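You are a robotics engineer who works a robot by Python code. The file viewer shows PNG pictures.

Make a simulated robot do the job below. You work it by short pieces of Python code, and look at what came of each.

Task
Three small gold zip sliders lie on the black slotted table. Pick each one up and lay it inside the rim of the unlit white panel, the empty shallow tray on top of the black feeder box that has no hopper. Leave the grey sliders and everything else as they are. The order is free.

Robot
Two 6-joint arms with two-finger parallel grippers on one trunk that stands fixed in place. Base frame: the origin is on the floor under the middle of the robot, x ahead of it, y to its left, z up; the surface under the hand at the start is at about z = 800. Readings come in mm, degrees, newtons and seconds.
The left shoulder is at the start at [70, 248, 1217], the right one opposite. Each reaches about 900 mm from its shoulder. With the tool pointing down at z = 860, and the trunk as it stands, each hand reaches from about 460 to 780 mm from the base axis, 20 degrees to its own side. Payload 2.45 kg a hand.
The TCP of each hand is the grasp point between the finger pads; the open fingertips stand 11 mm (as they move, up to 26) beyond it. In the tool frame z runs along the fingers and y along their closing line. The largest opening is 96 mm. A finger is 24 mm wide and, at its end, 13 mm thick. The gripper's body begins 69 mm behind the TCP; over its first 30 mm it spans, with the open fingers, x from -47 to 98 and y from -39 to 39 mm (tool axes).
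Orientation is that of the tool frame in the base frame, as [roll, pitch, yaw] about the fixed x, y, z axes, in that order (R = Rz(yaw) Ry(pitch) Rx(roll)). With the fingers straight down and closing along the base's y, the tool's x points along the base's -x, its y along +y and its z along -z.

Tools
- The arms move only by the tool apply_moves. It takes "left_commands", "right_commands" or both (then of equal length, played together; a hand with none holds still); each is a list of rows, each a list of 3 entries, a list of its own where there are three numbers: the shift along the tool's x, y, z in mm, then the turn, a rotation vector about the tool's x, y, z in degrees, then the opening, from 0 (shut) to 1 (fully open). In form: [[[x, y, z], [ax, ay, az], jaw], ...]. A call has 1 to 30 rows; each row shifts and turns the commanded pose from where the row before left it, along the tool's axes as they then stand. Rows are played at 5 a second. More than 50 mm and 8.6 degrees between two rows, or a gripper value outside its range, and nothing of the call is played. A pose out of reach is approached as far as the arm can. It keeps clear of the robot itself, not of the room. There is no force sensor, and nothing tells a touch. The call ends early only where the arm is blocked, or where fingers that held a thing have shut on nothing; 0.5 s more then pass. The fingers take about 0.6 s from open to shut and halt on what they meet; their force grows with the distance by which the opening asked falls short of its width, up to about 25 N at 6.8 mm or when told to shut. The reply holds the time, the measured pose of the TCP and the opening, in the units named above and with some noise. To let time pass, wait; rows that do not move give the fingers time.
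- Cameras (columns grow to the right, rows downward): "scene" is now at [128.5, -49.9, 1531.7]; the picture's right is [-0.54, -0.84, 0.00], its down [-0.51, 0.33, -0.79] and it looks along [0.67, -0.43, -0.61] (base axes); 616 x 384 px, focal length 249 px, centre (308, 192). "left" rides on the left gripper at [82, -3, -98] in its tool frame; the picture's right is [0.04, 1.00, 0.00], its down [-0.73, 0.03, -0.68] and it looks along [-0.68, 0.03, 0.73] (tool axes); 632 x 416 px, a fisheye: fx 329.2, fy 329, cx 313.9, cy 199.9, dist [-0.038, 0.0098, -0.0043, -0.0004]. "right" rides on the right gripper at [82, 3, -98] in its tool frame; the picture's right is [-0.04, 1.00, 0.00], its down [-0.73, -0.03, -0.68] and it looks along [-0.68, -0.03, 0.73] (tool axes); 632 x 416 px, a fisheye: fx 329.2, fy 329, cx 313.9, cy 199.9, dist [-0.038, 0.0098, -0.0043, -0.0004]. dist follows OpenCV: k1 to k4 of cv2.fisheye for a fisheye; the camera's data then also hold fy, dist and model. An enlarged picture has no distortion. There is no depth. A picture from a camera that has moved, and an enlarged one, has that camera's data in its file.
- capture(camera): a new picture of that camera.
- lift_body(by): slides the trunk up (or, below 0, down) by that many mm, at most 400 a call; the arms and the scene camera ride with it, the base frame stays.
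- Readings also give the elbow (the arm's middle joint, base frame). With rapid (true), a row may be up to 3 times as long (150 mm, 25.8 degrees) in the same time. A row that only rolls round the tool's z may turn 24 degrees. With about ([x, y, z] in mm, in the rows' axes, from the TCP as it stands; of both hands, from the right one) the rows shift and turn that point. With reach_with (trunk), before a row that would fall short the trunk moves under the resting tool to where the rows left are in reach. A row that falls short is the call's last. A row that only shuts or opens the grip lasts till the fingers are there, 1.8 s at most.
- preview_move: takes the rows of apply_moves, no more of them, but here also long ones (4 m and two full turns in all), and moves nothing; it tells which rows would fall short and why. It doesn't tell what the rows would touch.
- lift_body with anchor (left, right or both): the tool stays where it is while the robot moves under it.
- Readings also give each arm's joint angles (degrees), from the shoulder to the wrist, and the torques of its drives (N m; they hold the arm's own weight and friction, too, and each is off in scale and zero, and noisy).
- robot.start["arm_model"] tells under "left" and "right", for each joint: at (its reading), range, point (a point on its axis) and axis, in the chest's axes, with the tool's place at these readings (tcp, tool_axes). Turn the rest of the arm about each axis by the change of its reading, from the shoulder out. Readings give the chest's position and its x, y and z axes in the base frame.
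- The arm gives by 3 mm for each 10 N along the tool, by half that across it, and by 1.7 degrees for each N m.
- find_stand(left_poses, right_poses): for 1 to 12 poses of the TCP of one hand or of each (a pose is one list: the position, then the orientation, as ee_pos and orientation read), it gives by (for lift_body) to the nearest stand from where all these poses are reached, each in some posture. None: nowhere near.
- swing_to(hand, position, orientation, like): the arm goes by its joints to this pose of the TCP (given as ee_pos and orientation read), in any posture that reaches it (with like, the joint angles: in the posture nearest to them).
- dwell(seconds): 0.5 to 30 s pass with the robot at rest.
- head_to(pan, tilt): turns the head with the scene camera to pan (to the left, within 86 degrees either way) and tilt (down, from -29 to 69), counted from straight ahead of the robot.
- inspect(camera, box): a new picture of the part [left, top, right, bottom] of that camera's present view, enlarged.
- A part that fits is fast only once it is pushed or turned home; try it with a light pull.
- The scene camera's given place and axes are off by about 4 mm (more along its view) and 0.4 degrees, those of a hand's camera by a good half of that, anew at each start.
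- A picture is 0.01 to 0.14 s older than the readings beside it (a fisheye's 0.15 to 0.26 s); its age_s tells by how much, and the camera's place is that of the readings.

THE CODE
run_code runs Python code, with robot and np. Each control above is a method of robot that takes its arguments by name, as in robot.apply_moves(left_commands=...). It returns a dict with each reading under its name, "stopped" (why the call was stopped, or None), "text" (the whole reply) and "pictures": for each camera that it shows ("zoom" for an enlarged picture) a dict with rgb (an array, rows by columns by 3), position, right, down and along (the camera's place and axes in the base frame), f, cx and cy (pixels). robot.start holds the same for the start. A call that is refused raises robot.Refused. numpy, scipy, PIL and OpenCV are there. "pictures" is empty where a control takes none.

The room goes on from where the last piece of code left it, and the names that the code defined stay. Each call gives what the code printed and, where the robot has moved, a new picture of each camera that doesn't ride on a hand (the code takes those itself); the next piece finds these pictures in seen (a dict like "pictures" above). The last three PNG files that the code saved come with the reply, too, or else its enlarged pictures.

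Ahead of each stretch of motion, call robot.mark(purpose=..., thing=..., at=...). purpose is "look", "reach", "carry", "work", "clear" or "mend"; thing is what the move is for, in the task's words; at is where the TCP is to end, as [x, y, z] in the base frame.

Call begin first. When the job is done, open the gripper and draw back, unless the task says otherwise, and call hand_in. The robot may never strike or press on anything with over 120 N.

Request:
begin()

```text
The code runs in /workdir/runs/start0.
time_s: 0.0
left_ee_pos: [563.3, 247.9, 1141.3]
left_orientation: [179.9, -0.2, 180.0]
left_grip_width: 96.2
left_joint angles: [147.8, 0.1, 0.0, 96.2, -0.1, -51.6, 0.0]
left_joint torques: [18.31, 0.72, 0.59, -6.55, 0.23, -0.09, 0.04]
left_elbow: [297.8, 247.1, 1517.3]
right_ee_pos: [437.0, -493.0, 1135.0]
right_orientation: [179.9, 0.0, 179.9]
right_grip_width: 95.9
right_joint angles: [170.2, 52.4, 0.0, 108.5, -56.6, -69.2, 15.6]
right_joint torques: [10.95, -19.76, 0.9, -5.41, -0.19, -0.14, -0.29]
right_elbow: [140.1, -544.1, 1435.8]
trunk travel left (down, up): [-701.0, 139.0]
chest position: [3.1, -1.7, 1216.0]
chest axes: [[1.0, 0.0, -0.0032], [0.0, 1.0, 0.0014], [0.0032, -0.0014, 1.0]]
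head pan, tilt: [-33.0, 37.2]
at 0 s; pictures: scene
```

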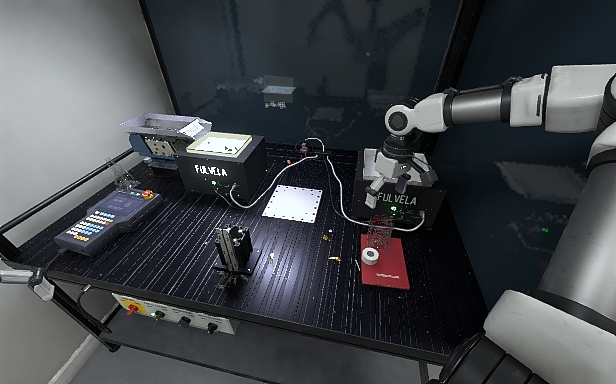

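```python
from PIL import Image
import json
print(robot.start.keys())
print(json.dumps(robot.start['arm_model'], default=str))
p=robot.start['pictures']['scene']
print({k:v for k,v in p.items() if k!='rgb'})
Image.fromarray(p['rgb']).resize((1848,1152),Image.LANCZOS).save('s0.png')
r=robot.inspect(camera='scene',box=[230,200,390,300])
z1=r['pictures']['zoom']; print({k:v for k,v in z1.items() if k!='rgb'}, z1['rgb'].shape)
Image.fromarray(z1['rgb']).save('z1.png')
r=robot.inspect(camera='scene',box=[330,120,470,240])
z2=r['pictures']['zoom']
Image.fromarray(z2['rgb']).save('z2.png')
```

```text
dict_keys(['stopped', 'text', 'time_s', 'left_ee_pos', 'left_orientation', 'left_grip_width', 'left_joint angles', 'left_joint torques', 'left_elbow', 'right_ee_pos', 'right_orientation', 'right_grip_width', 'right_joint angles', 'right_joint torques', 'right_elbow', 'trunk travel left (down, up)', 'chest position', 'chest axes', 'head pan, tilt', 'pictures', 'arm_model'])
{"left": {"at": [147.79, 0.09, 0.0, 96.18, -0.11, -51.57, 0.01], "range": [[-66.0, 170.0], [-23.0, 147.0], [0.0, 0.0], [2.0, 144.0], [-164.0, 164.0], [-115.0, 115.0], [-172.0, 172.0]], "point": [[66.1, 177.6, 0.2], [66.1, 249.9, 0.1], [125.8, 250.2, 95.7], [291.6, 250.9, 302.3], [389.0, 250.9, 265.1], [555.3, 250.7, 134.2], [555.5, 250.6, 79.2]], "axis": [[0.0, -1.0, 0.0014], [-0.8479, 0.0007, 0.5302], [0.0, 0.0, 0.0], [-0.0009, 1.0, -0.0028], [-0.7858, 0.001, 0.6185], [-0.0003, -1.0, 0.0013], [-0.0039, 0.0013, 1.0]], "slides": [false, false, false, false, false, false, false], "tcp": [556.1, 250.4, -72.4], "tool_axes": [[-1.0, 0.0002, -0.0039], [0.0002, 1.0, -0.0013], [0.0039, -0.0013, -1.0]]}, "right": {"at": [170.17, 52.4, 0.0, 108.48, -56.65, -69.21, 15.58], "range": [[-66.0, 170.0], [-23.0, 147.0], [0.0, 0.0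], [2.0, 144.0], [-164.0, 164.0], [-115.0, 115.0], [-172.0, 172.0]], "point": [[66.1, -174.2, 0.7], [66.1, -246.6, 0.8], [77.6, -335.8, 68.7], [135.0, -544.0, 222.1], [237.6, -542.3, 203.3], [428.6, -489.3, 129.3], [429.0, -489.4, 74.3]], "axis": [[0.0, -1.0, 0.0014], [0.9859, -0.0002, -0.1675], [0.0, 0.0, 0.0], [0.1327, 0.6112, 0.7802], [0.9027, 0.2506, -0.3498], [0.269, -0.9631, 0.0042], [0.0064, -0.0025, -1.0]], "slides": [false, false, false, false, false, false, false], "tcp": [429.9, -489.8, -77.3], "tool_axes": [[-1.0, -0.0005, -0.0064], [-0.0005, 1.0, -0.0025], [0.0064, -0.0025, -1.0]]}}
{'position': array([ 128.5,  -49.9, 1531.7]), 'right': array([-5.443e-01, -8.389e-01,  6.000e-04]), 'down': array([-0.51  ,  0.3303, -0.7942]), 'along': array([ 0.6661, -0.4326, -0.6076]), 'f': 249.2, 'cx': 308.0, 'cy': 192.0, 'age_s': 0.021}
{'position': array([ 128.5,  -49.9, 1531.7]), 'right': array([-5.443e-01, -8.389e-01,  6.000e-04]), 'down': array([-0.51  ,  0.3303, -0.7942]), 'along': array([ 0.6661, -0.4326, -0.6076]), 'f': 957.0, 'cx': 300.3, 'cy': -30.7, 'age_s': 0.021} (384, 616, 3)
at 0 s; pictures: s0.png, z1.png, z2.png
```

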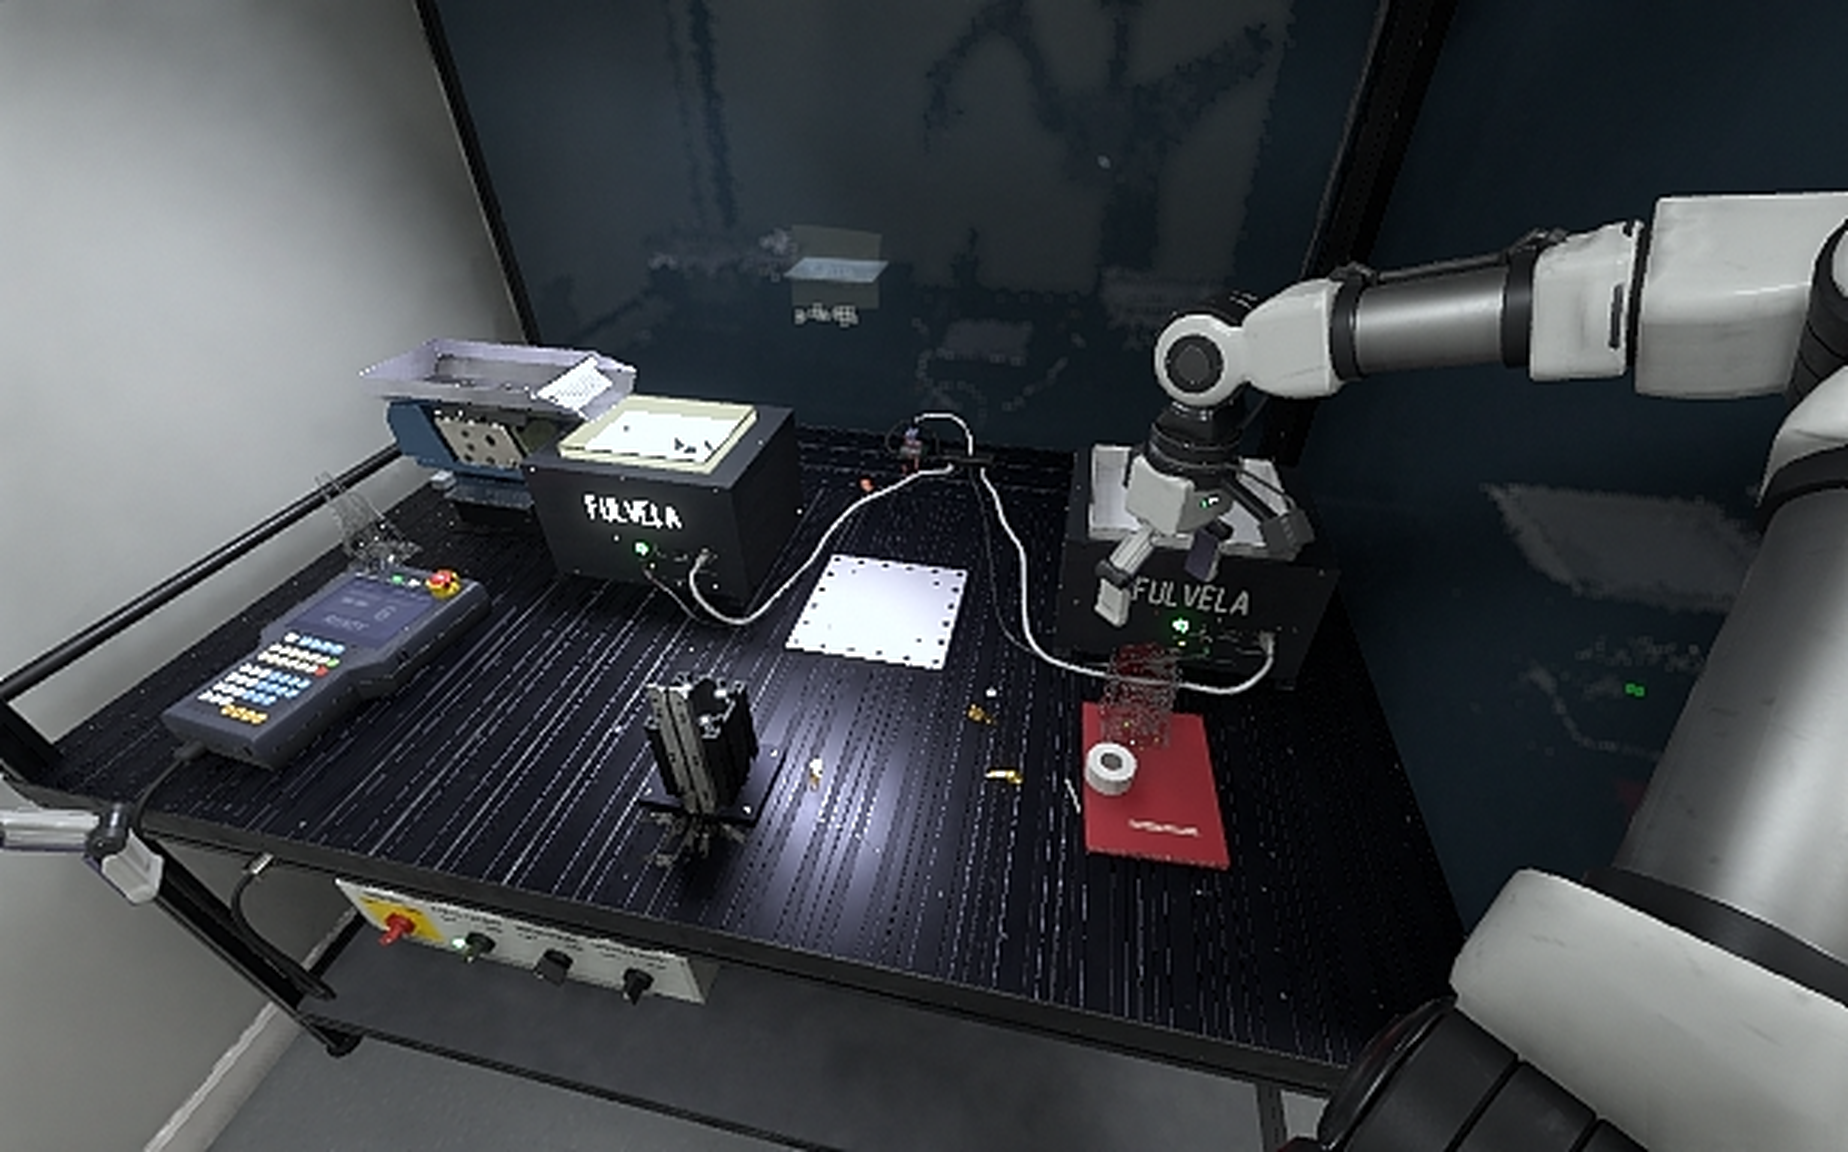

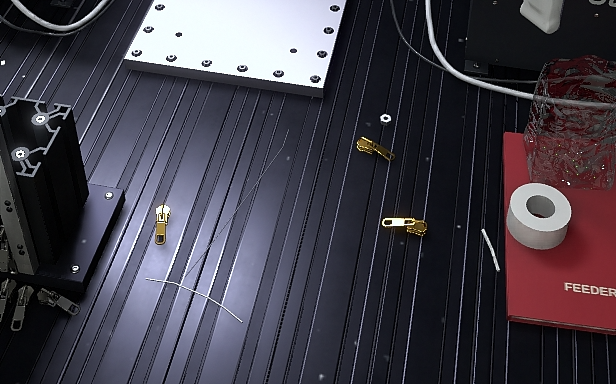

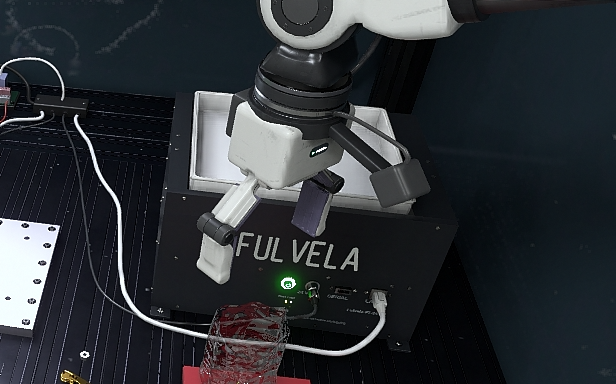

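```python
def ray(p,u,v):
    d=p['along']+p['right']*(u-p['cx'])/p['f']+p['down']*(v-p['cy'])/p.get('fy',p['f'])
    return d/np.linalg.norm(d)
import cv2
def ray(p,u,v):
    x=(u-p['cx'])/p['f']; y=(v-p['cy'])/p.get('fy',p['f'])
    if p.get('dist') is not None and len(p.get('dist'))>0:
        k=np.array(p['dist']); td=np.hypot(x,y); t=td
        for i in range(20):
            t=td/(1+k[0]*t**2+k[1]*t**4+k[2]*t**6+k[3]*t**8)
        s=np.sin(t)/max(td,1e-9)
        d=np.array(p['along'])*np.cos(t)+np.array(p['right'])*x*s+np.array(p['down'])*y*s
    else:
        d=np.array(p['along'])+np.array(p['right'])*x+np.array(p['down'])*y
    return d/np.linalg.norm(d)
def hit(p,u,v,z):
    d=ray(p,u,v); o=np.array(p['position']); return o+d*(z-o[2])/d[2]
def proj(p,P):
    d=np.array(P)-np.array(p['position'])
    x,y,z=d@np.array(p['right']),d@np.array(p['down']),d@np.array(p['along'])
    if p.get('dist') is not None and len(p.get('dist'))>0:
        k=np.array(p['dist']); r=np.hypot(x,y); t=np.arctan2(r,z)
        td=t*(1+k[0]*t**2+k[1]*t**4+k[2]*t**6+k[3]*t**8)
        return np.array([p['cx']+p['f']*td*x/r,p['cy']+p.get('fy',p['f'])*td*y/r])
    return np.array([p['cx']+p['f']*x/z,p['cy']+p.get('fy',p['f'])*y/z])
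def tri(obs):
    A=np.zeros((3,3));b=np.zeros(3)
    for p,u,v in obs:
        d=ray(p,u,v);M=np.eye(3)-np.outer(d,d);A+=M;b+=M@np.array(p['position'])
    X=np.linalg.solve(A,b)
    return X,[float(np.linalg.norm(np.cross(X-np.array(p['position']),ray(p,u,v)))) for p,u,v in obs]
def save(p,n,s=1):
    im=Image.fromarray(p['rgb'])
    if s!=1: im=im.resize((int(im.width*s),int(im.height*s)),Image.LANCZOS)
    im.save(n)
def zoom(cam,box):
    return robot.inspect(camera=cam,box=[float(b) for b in box])['pictures']['zoom']
np.set_printoptions(precision=1,suppress=True)
for n,(u,v) in dict(A=(162,222),B=(375,149),C=(404,226)).items(): print(n,hit(z1,u,v,800))
R0=robot.capture(camera='right')['pictures']['right']; print({k:v for k,v in R0.items() if k!='rgb'})
L0=robot.capture(camera='left')['pictures']['left']
save(R0,'R0.png',2);save(L0,'L0.png',2)
```

```text
A [ 674.6 -250.5  800. ]
B [ 638.9 -471.6  800. ]
C [ 547.9 -437.7  800. ]
{'position': array([ 356.1, -489.8, 1233.2]), 'right': array([0., 1., 0.]), 'down': array([ 0.7, -0. ,  0.7]), 'along': array([ 0.7, -0. , -0.7]), 'f': 329.2, 'cx': 313.9, 'cy': 199.9, 'fy': 329.0, 'dist': array([-0.,  0., -0., -0.]), 'model': 'fisheye', 'age_s': 0.234}
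at 0 s; pictures: R0.png, L0.png
```

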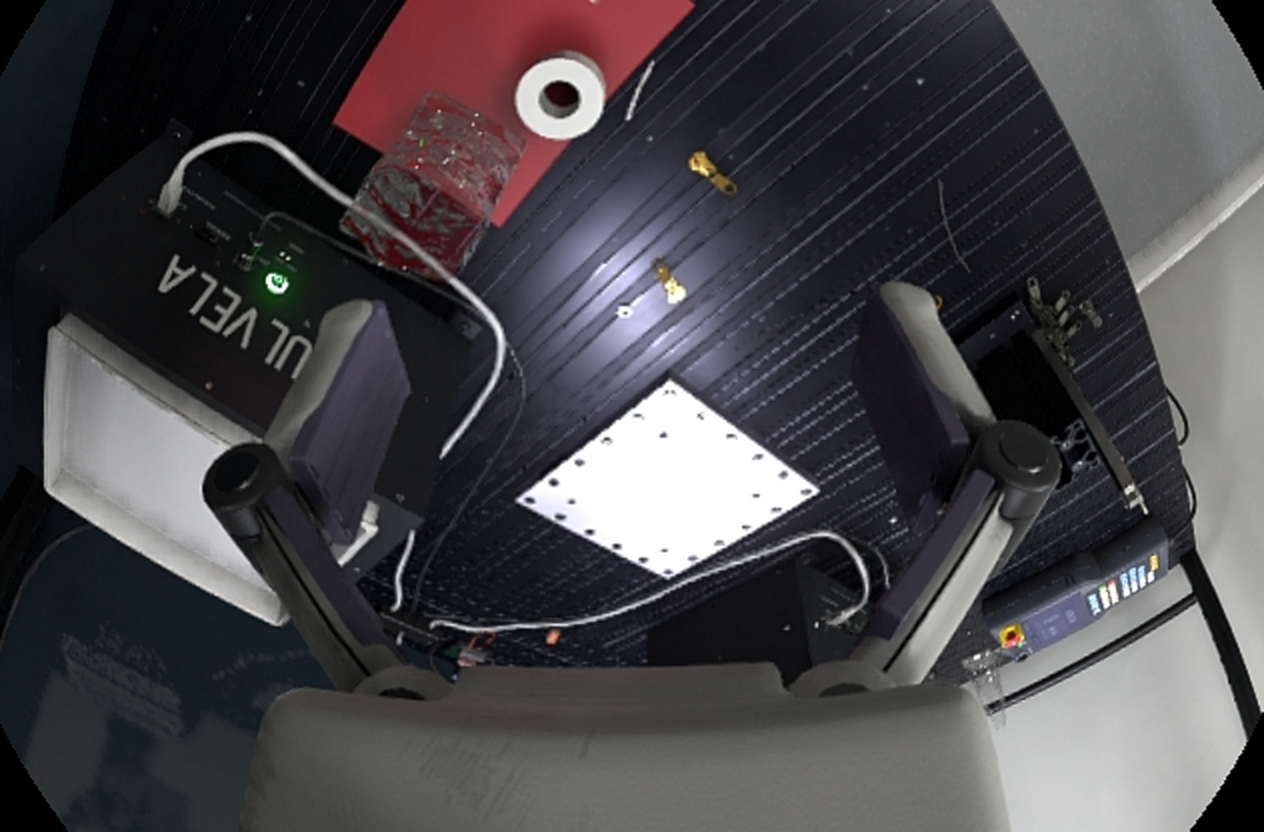

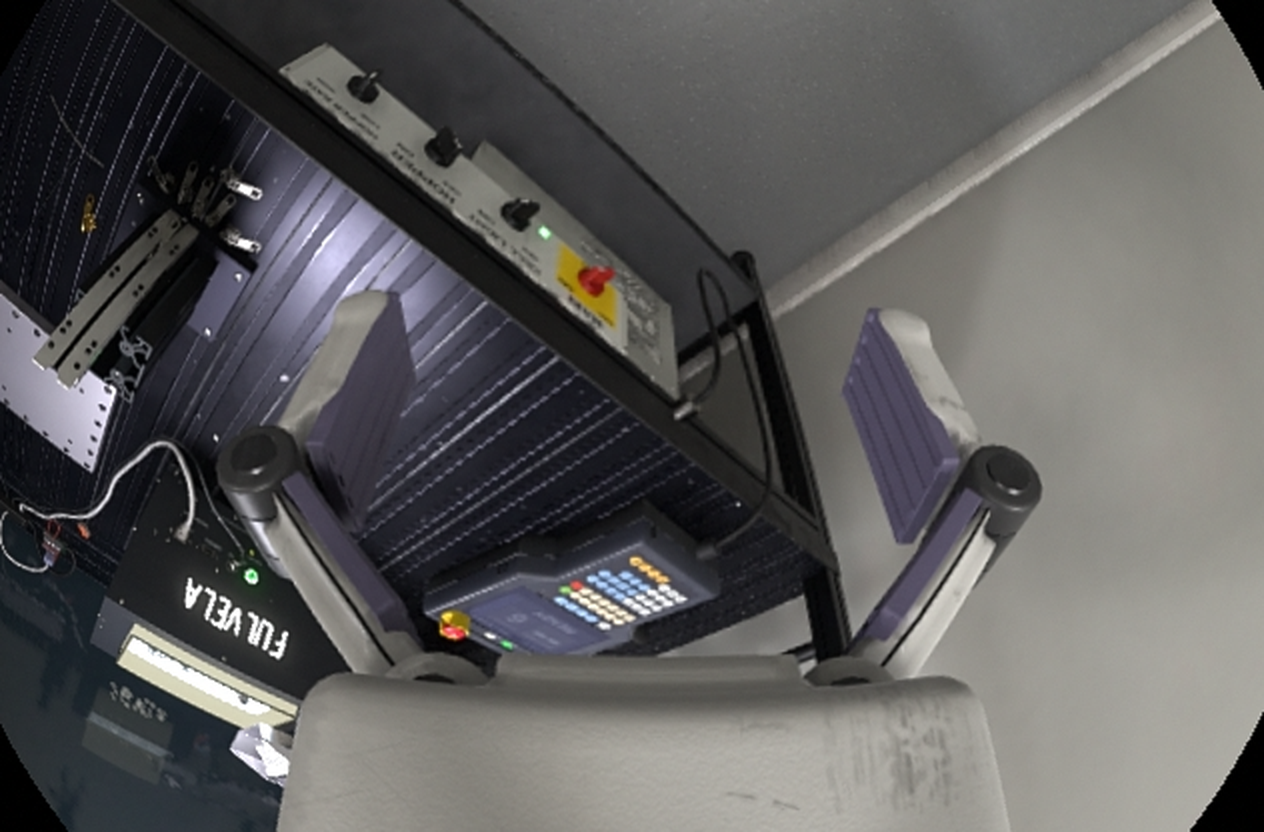

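```python
np.set_printoptions(precision=2,suppress=True)
zR=zoom('right',[295,65,395,165]); save(zR,'zR.png',2); print({k:v for k,v in zR.items() if k!='rgb'},zR['rgb'].shape)
zS=zoom('scene',[305,222,365,268]); save(zS,'zS.png',2);print({k:v for k,v in zS.items() if k!='rgb'},zS['rgb'].shape)
zA=zoom('scene',[245,238,305,278]); save(zA,'zA.png',2);print({k:v for k,v in zA.items() if k!='rgb'})
```

```text
{'position': array([ 356.1, -489.8, 1233.2]), 'right': array([0.04, 1.  , 0.  ]), 'down': array([ 0.73, -0.03,  0.68]), 'along': array([ 0.68, -0.03, -0.73]), 'f': 1846.8, 'cx': 123.2, 'cy': 829.0, 'age_s': 0.234} (632, 632, 3)
{'position': array([ 128.5,  -49.9, 1531.7]), 'right': array([-0.54, -0.84,  0.  ]), 'down': array([-0.51,  0.33, -0.79]), 'along': array([ 0.67, -0.43, -0.61]), 'f': 2080.4, 'cx': 82.6, 'cy': -250.4, 'age_s': 0.021} (384, 616, 3)
{'position': array([ 128.5,  -49.9, 1531.7]), 'right': array([-0.54, -0.84,  0.  ]), 'down': array([-0.51,  0.33, -0.79]), 'along': array([ 0.67, -0.43, -0.61]), 'f': 2392.5, 'cx': 624.8, 'cy': -441.6, 'age_s': 0.021}
at 0 s; pictures: zR.png, zS.png, zA.png
```

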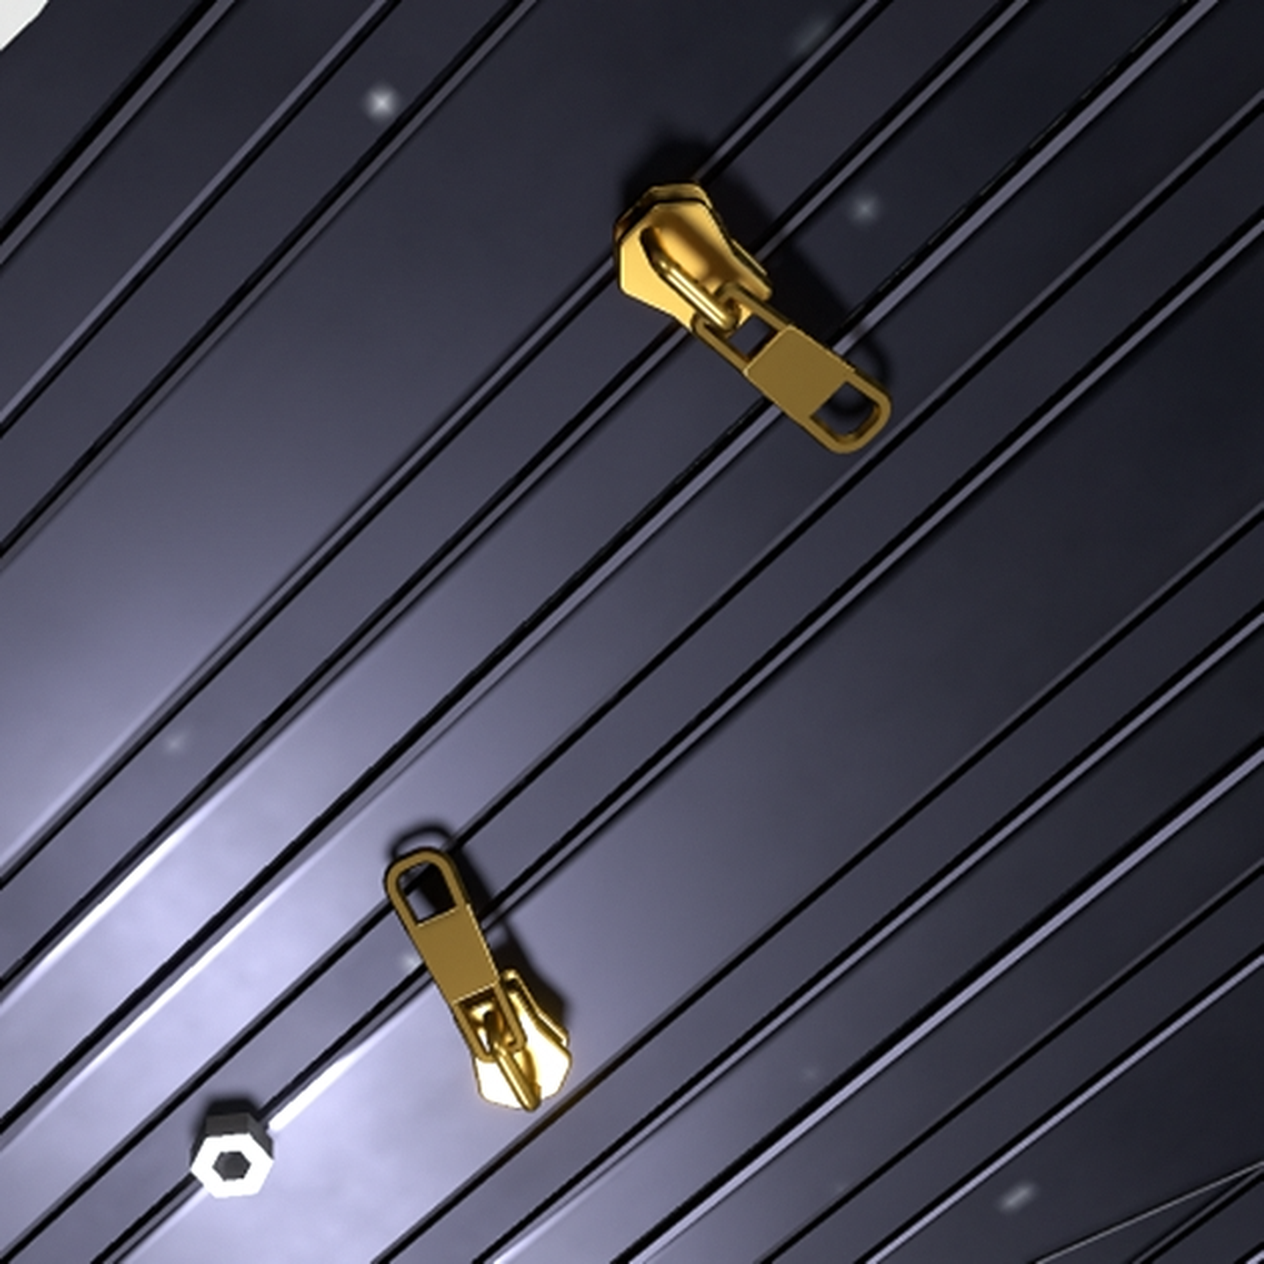

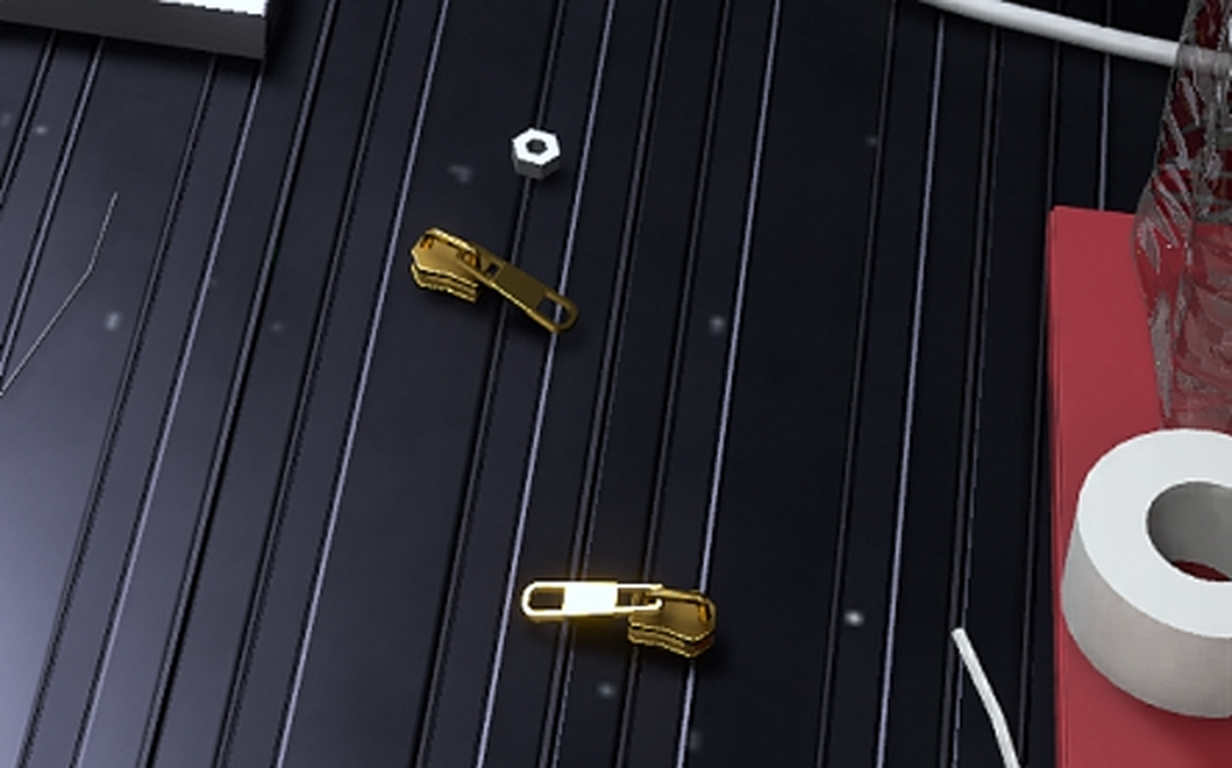

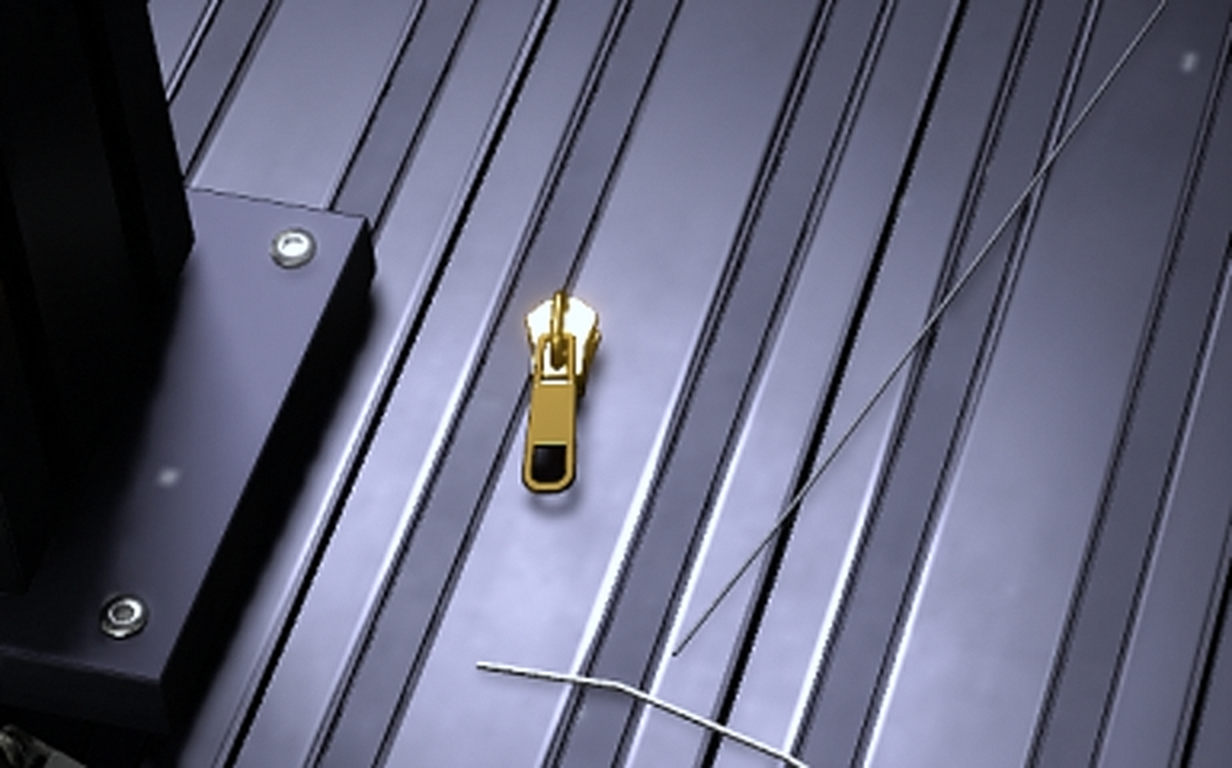

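```python
for n,a,b in [('nut',(232,1165),(536,146)),('s1',(381,102),(854,618)),('s2',(864,208),(606,690)),('s3',(175,743),(717,324)),('s4',(1016,1197),(112,320)),
 ('Ctip',(870,437),(522,600)),('Btip',(412,853),(571,321)),('Cplate',(798,372),(589,598)),('Bplate',(457,954),(520,286)),('Cnose',(645,232),(711,600)),('Bnose',(532,1105),(424,234))]:
    print(n,tri([(zR,a[0]/2,a[1]/2),(zS,b[0]/2,b[1]/2)]))
zT=zoom('right',[10,140,210,330]); save(zT,'zT.png',2)
zT2=zoom('scene',[350,135,450,200]); save(zT2,'zT2.png',2)
zL=zoom('left',[5,60,145,215]); save(zL,'zL.png',2)
```

```text
nut (array([ 662.49, -504.02,  802.52]), [2.3972586090764145, 2.3972586090763253])
s1 (array([ 516.45, -479.9 ,  800.49]), [2.6533719638265425, 2.6533719638267])
s2 (array([ 530.63, -423.67,  800.9 ]), [2.4452338740542476, 2.4452338740540527])
s3 (array([ 598.47, -508.47,  797.82]), [2.412628925596362, 2.41262892559639])
s4 (array([ 675.03, -391.53,  798.64]), [2.0325615255814444, 2.032561525581267])
Ctip (array([ 557.52, -421.4 ,  803.29]), [2.2738270893455823, 2.2738270893457795])
Btip (array([ 613.72, -477.77,  802.66]), [2.8195514853240904, 2.8195514853239714])
Cplate (array([ 547.06, -431.23,  808.14]), [2.503173282156289, 2.5031732821563004])
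Bplate (array([ 626.52, -472.12,  806.46]), [2.3084399908687674, 2.3084399908688242])
Cnose (array([ 528.65, -450.06,  813.08]), [3.541551575244213, 3.5415515752442803])
Bnose (array([ 650.26, -461.95,  808.  ]), [2.3756375906947036, 2.375637590694666])
at 0 s; pictures: zT.png, zT2.png, zL.png
```

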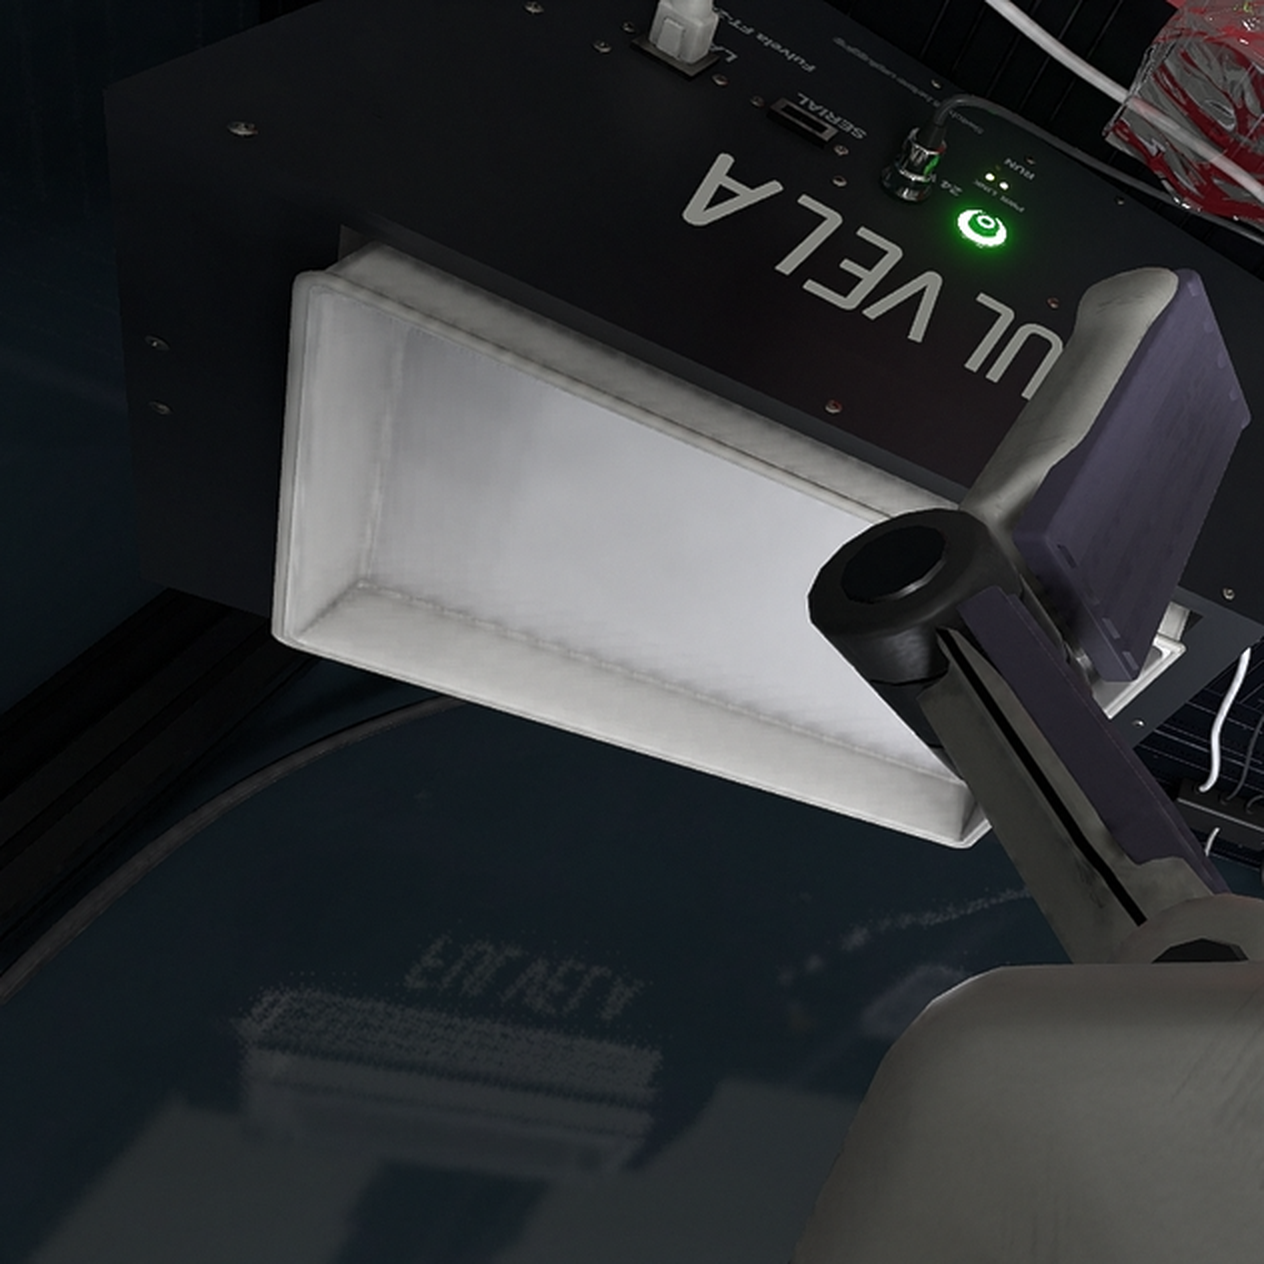

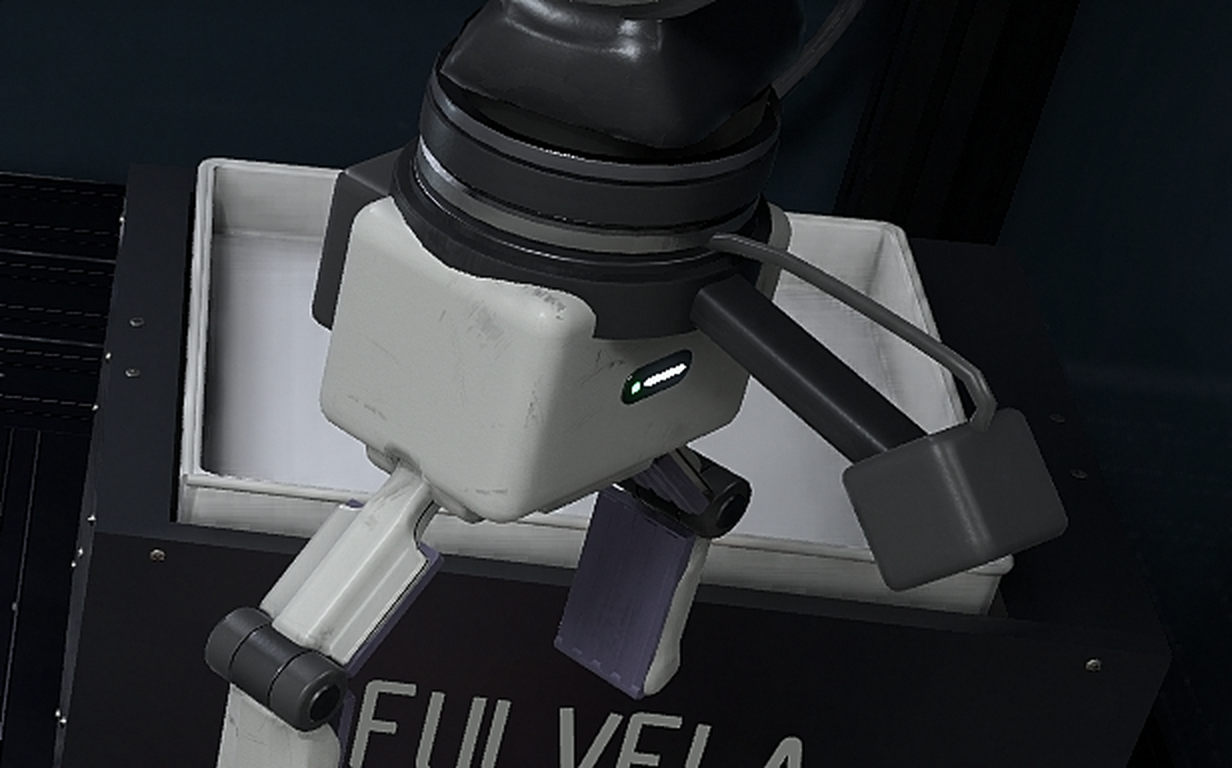

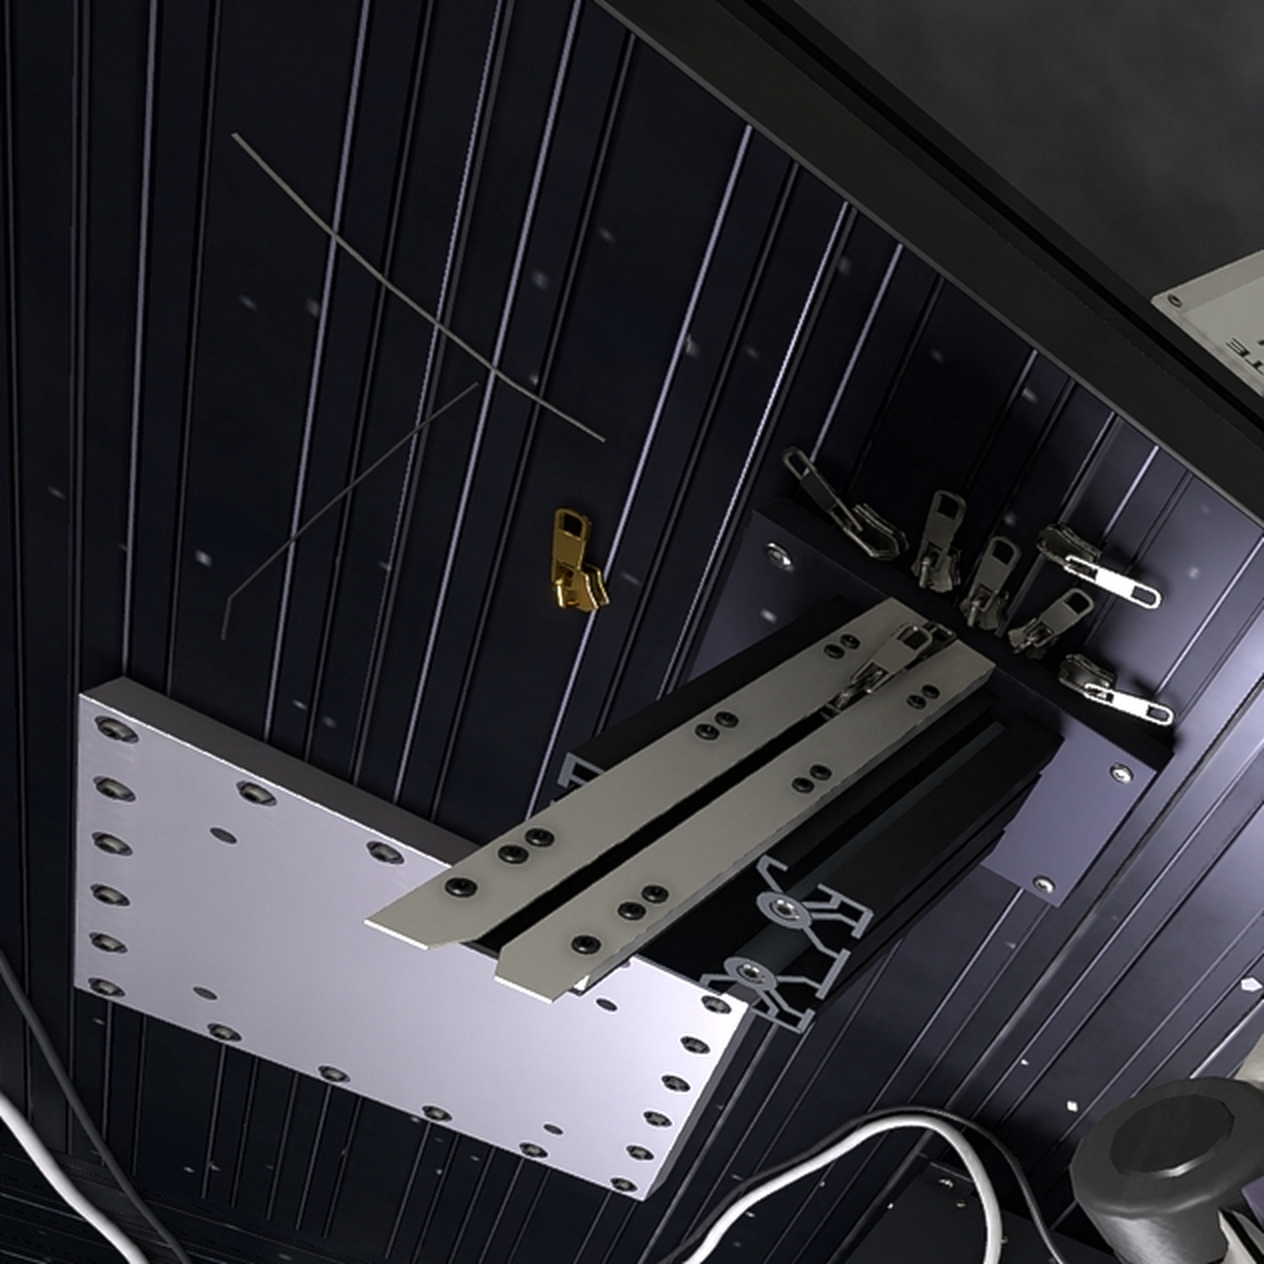

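```python
for n,a,b in [('FR',(305,275),(1012,565)),('BR',(278,637),(895,225)),('BL',(962,845),(205,162)),('FL',(1183,648),(183,478)),('sc1',(242,129),(1093,664)),('sc2',(156,343),(1079,473)),('sc3',(159,408),(1057,418)),('sc4',(1228,593),(132,373)),('sc5',(1138,722),(136,322)),('floorBR',(362,585),(865,290))]:
    print(n,tri([(zT,a[0]/2,a[1]/2),(zT2,b[0]/2,b[1]/2)]))
for n,a,b in [('Atip',(571,510),(548,489)),('Anose',(563,606),(560,293)),('scr',(778,555),(123,615)),('thread',(604,440),(477,665)),('th2',(477,384),(674,655)),('spot',(203,557),(1189,61))]:
    print(n,tri([(zL,a[0]/2,a[1]/2),(zA,b[0]/2,b[1]/2)]))
zP=zoom('scene',[195,215,295,295]); save(zP,'zP.png',2)
zP2=zoom('right',[440,120,600,280]); save(zP2,'zP2.png',2)
zB=zoom('scene',[340,200,440,295]); save(zB,'zB.png',2)
```

```text
FR (array([ 455.28, -739.83, 1071.32]), [0.4384411045627028, 0.4384411045628083])
BR (array([  668.21, -1017.69,   994.03]), [4.825616069019057, 4.825616069019122])
BL (array([ 855.41, -838.56,  990.83]), [1.3592654618172442, 1.3592654618170963])
FL (array([ 688.61, -669.88,  993.94]), [0.9268740204915776, 0.9268740204914394])
sc1 (array([ 445.  , -785.48, 1026.87]), [0.9174426202134004, 0.9174426202130751])
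sc2 (array([ 493.66, -843.03, 1040.41]), [2.282349219832709, 2.2823492198324216])
sc3 (array([ 521.05, -877.79, 1032.71]), [3.1437682708245864, 3.143768270824547])
sc4 (array([ 682.74, -649.42, 1009.92]), [31.04146718039651, 31.0414671803968])
sc5 (array([ 773.7, -726.5,  983. ]), [9.306512129170343, 9.306512129170535])
floorBR (array([  680.66, -1030.66,   956.62]), [3.6242108988213046, 3.6242108988214907])
Atip (array([ 645.91, -235.28,  809.15]), [1.0353111058965523, 1.0353111058966162])
Anose (array([ 678.1 , -254.52,  817.62]), [0.8802224578607363, 0.8802224578607414])
scr (array([ 653.87, -158.81,  821.6 ]), [0.6667427530076498, 0.6667427530075712])
thread (array([ 622.11, -209.32,  805.99]), [0.6256414473931926, 0.6256414473934229])
th2 (array([ 605.66, -239.46,  805.62]), [0.371342853036917, 0.3713428530372316])
spot (array([ 670.02, -387.77,  806.35]), [1.3671256994625174, 1.3671256994627188])
at 0 s; pictures: zP.png, zP2.png, zB.png
```

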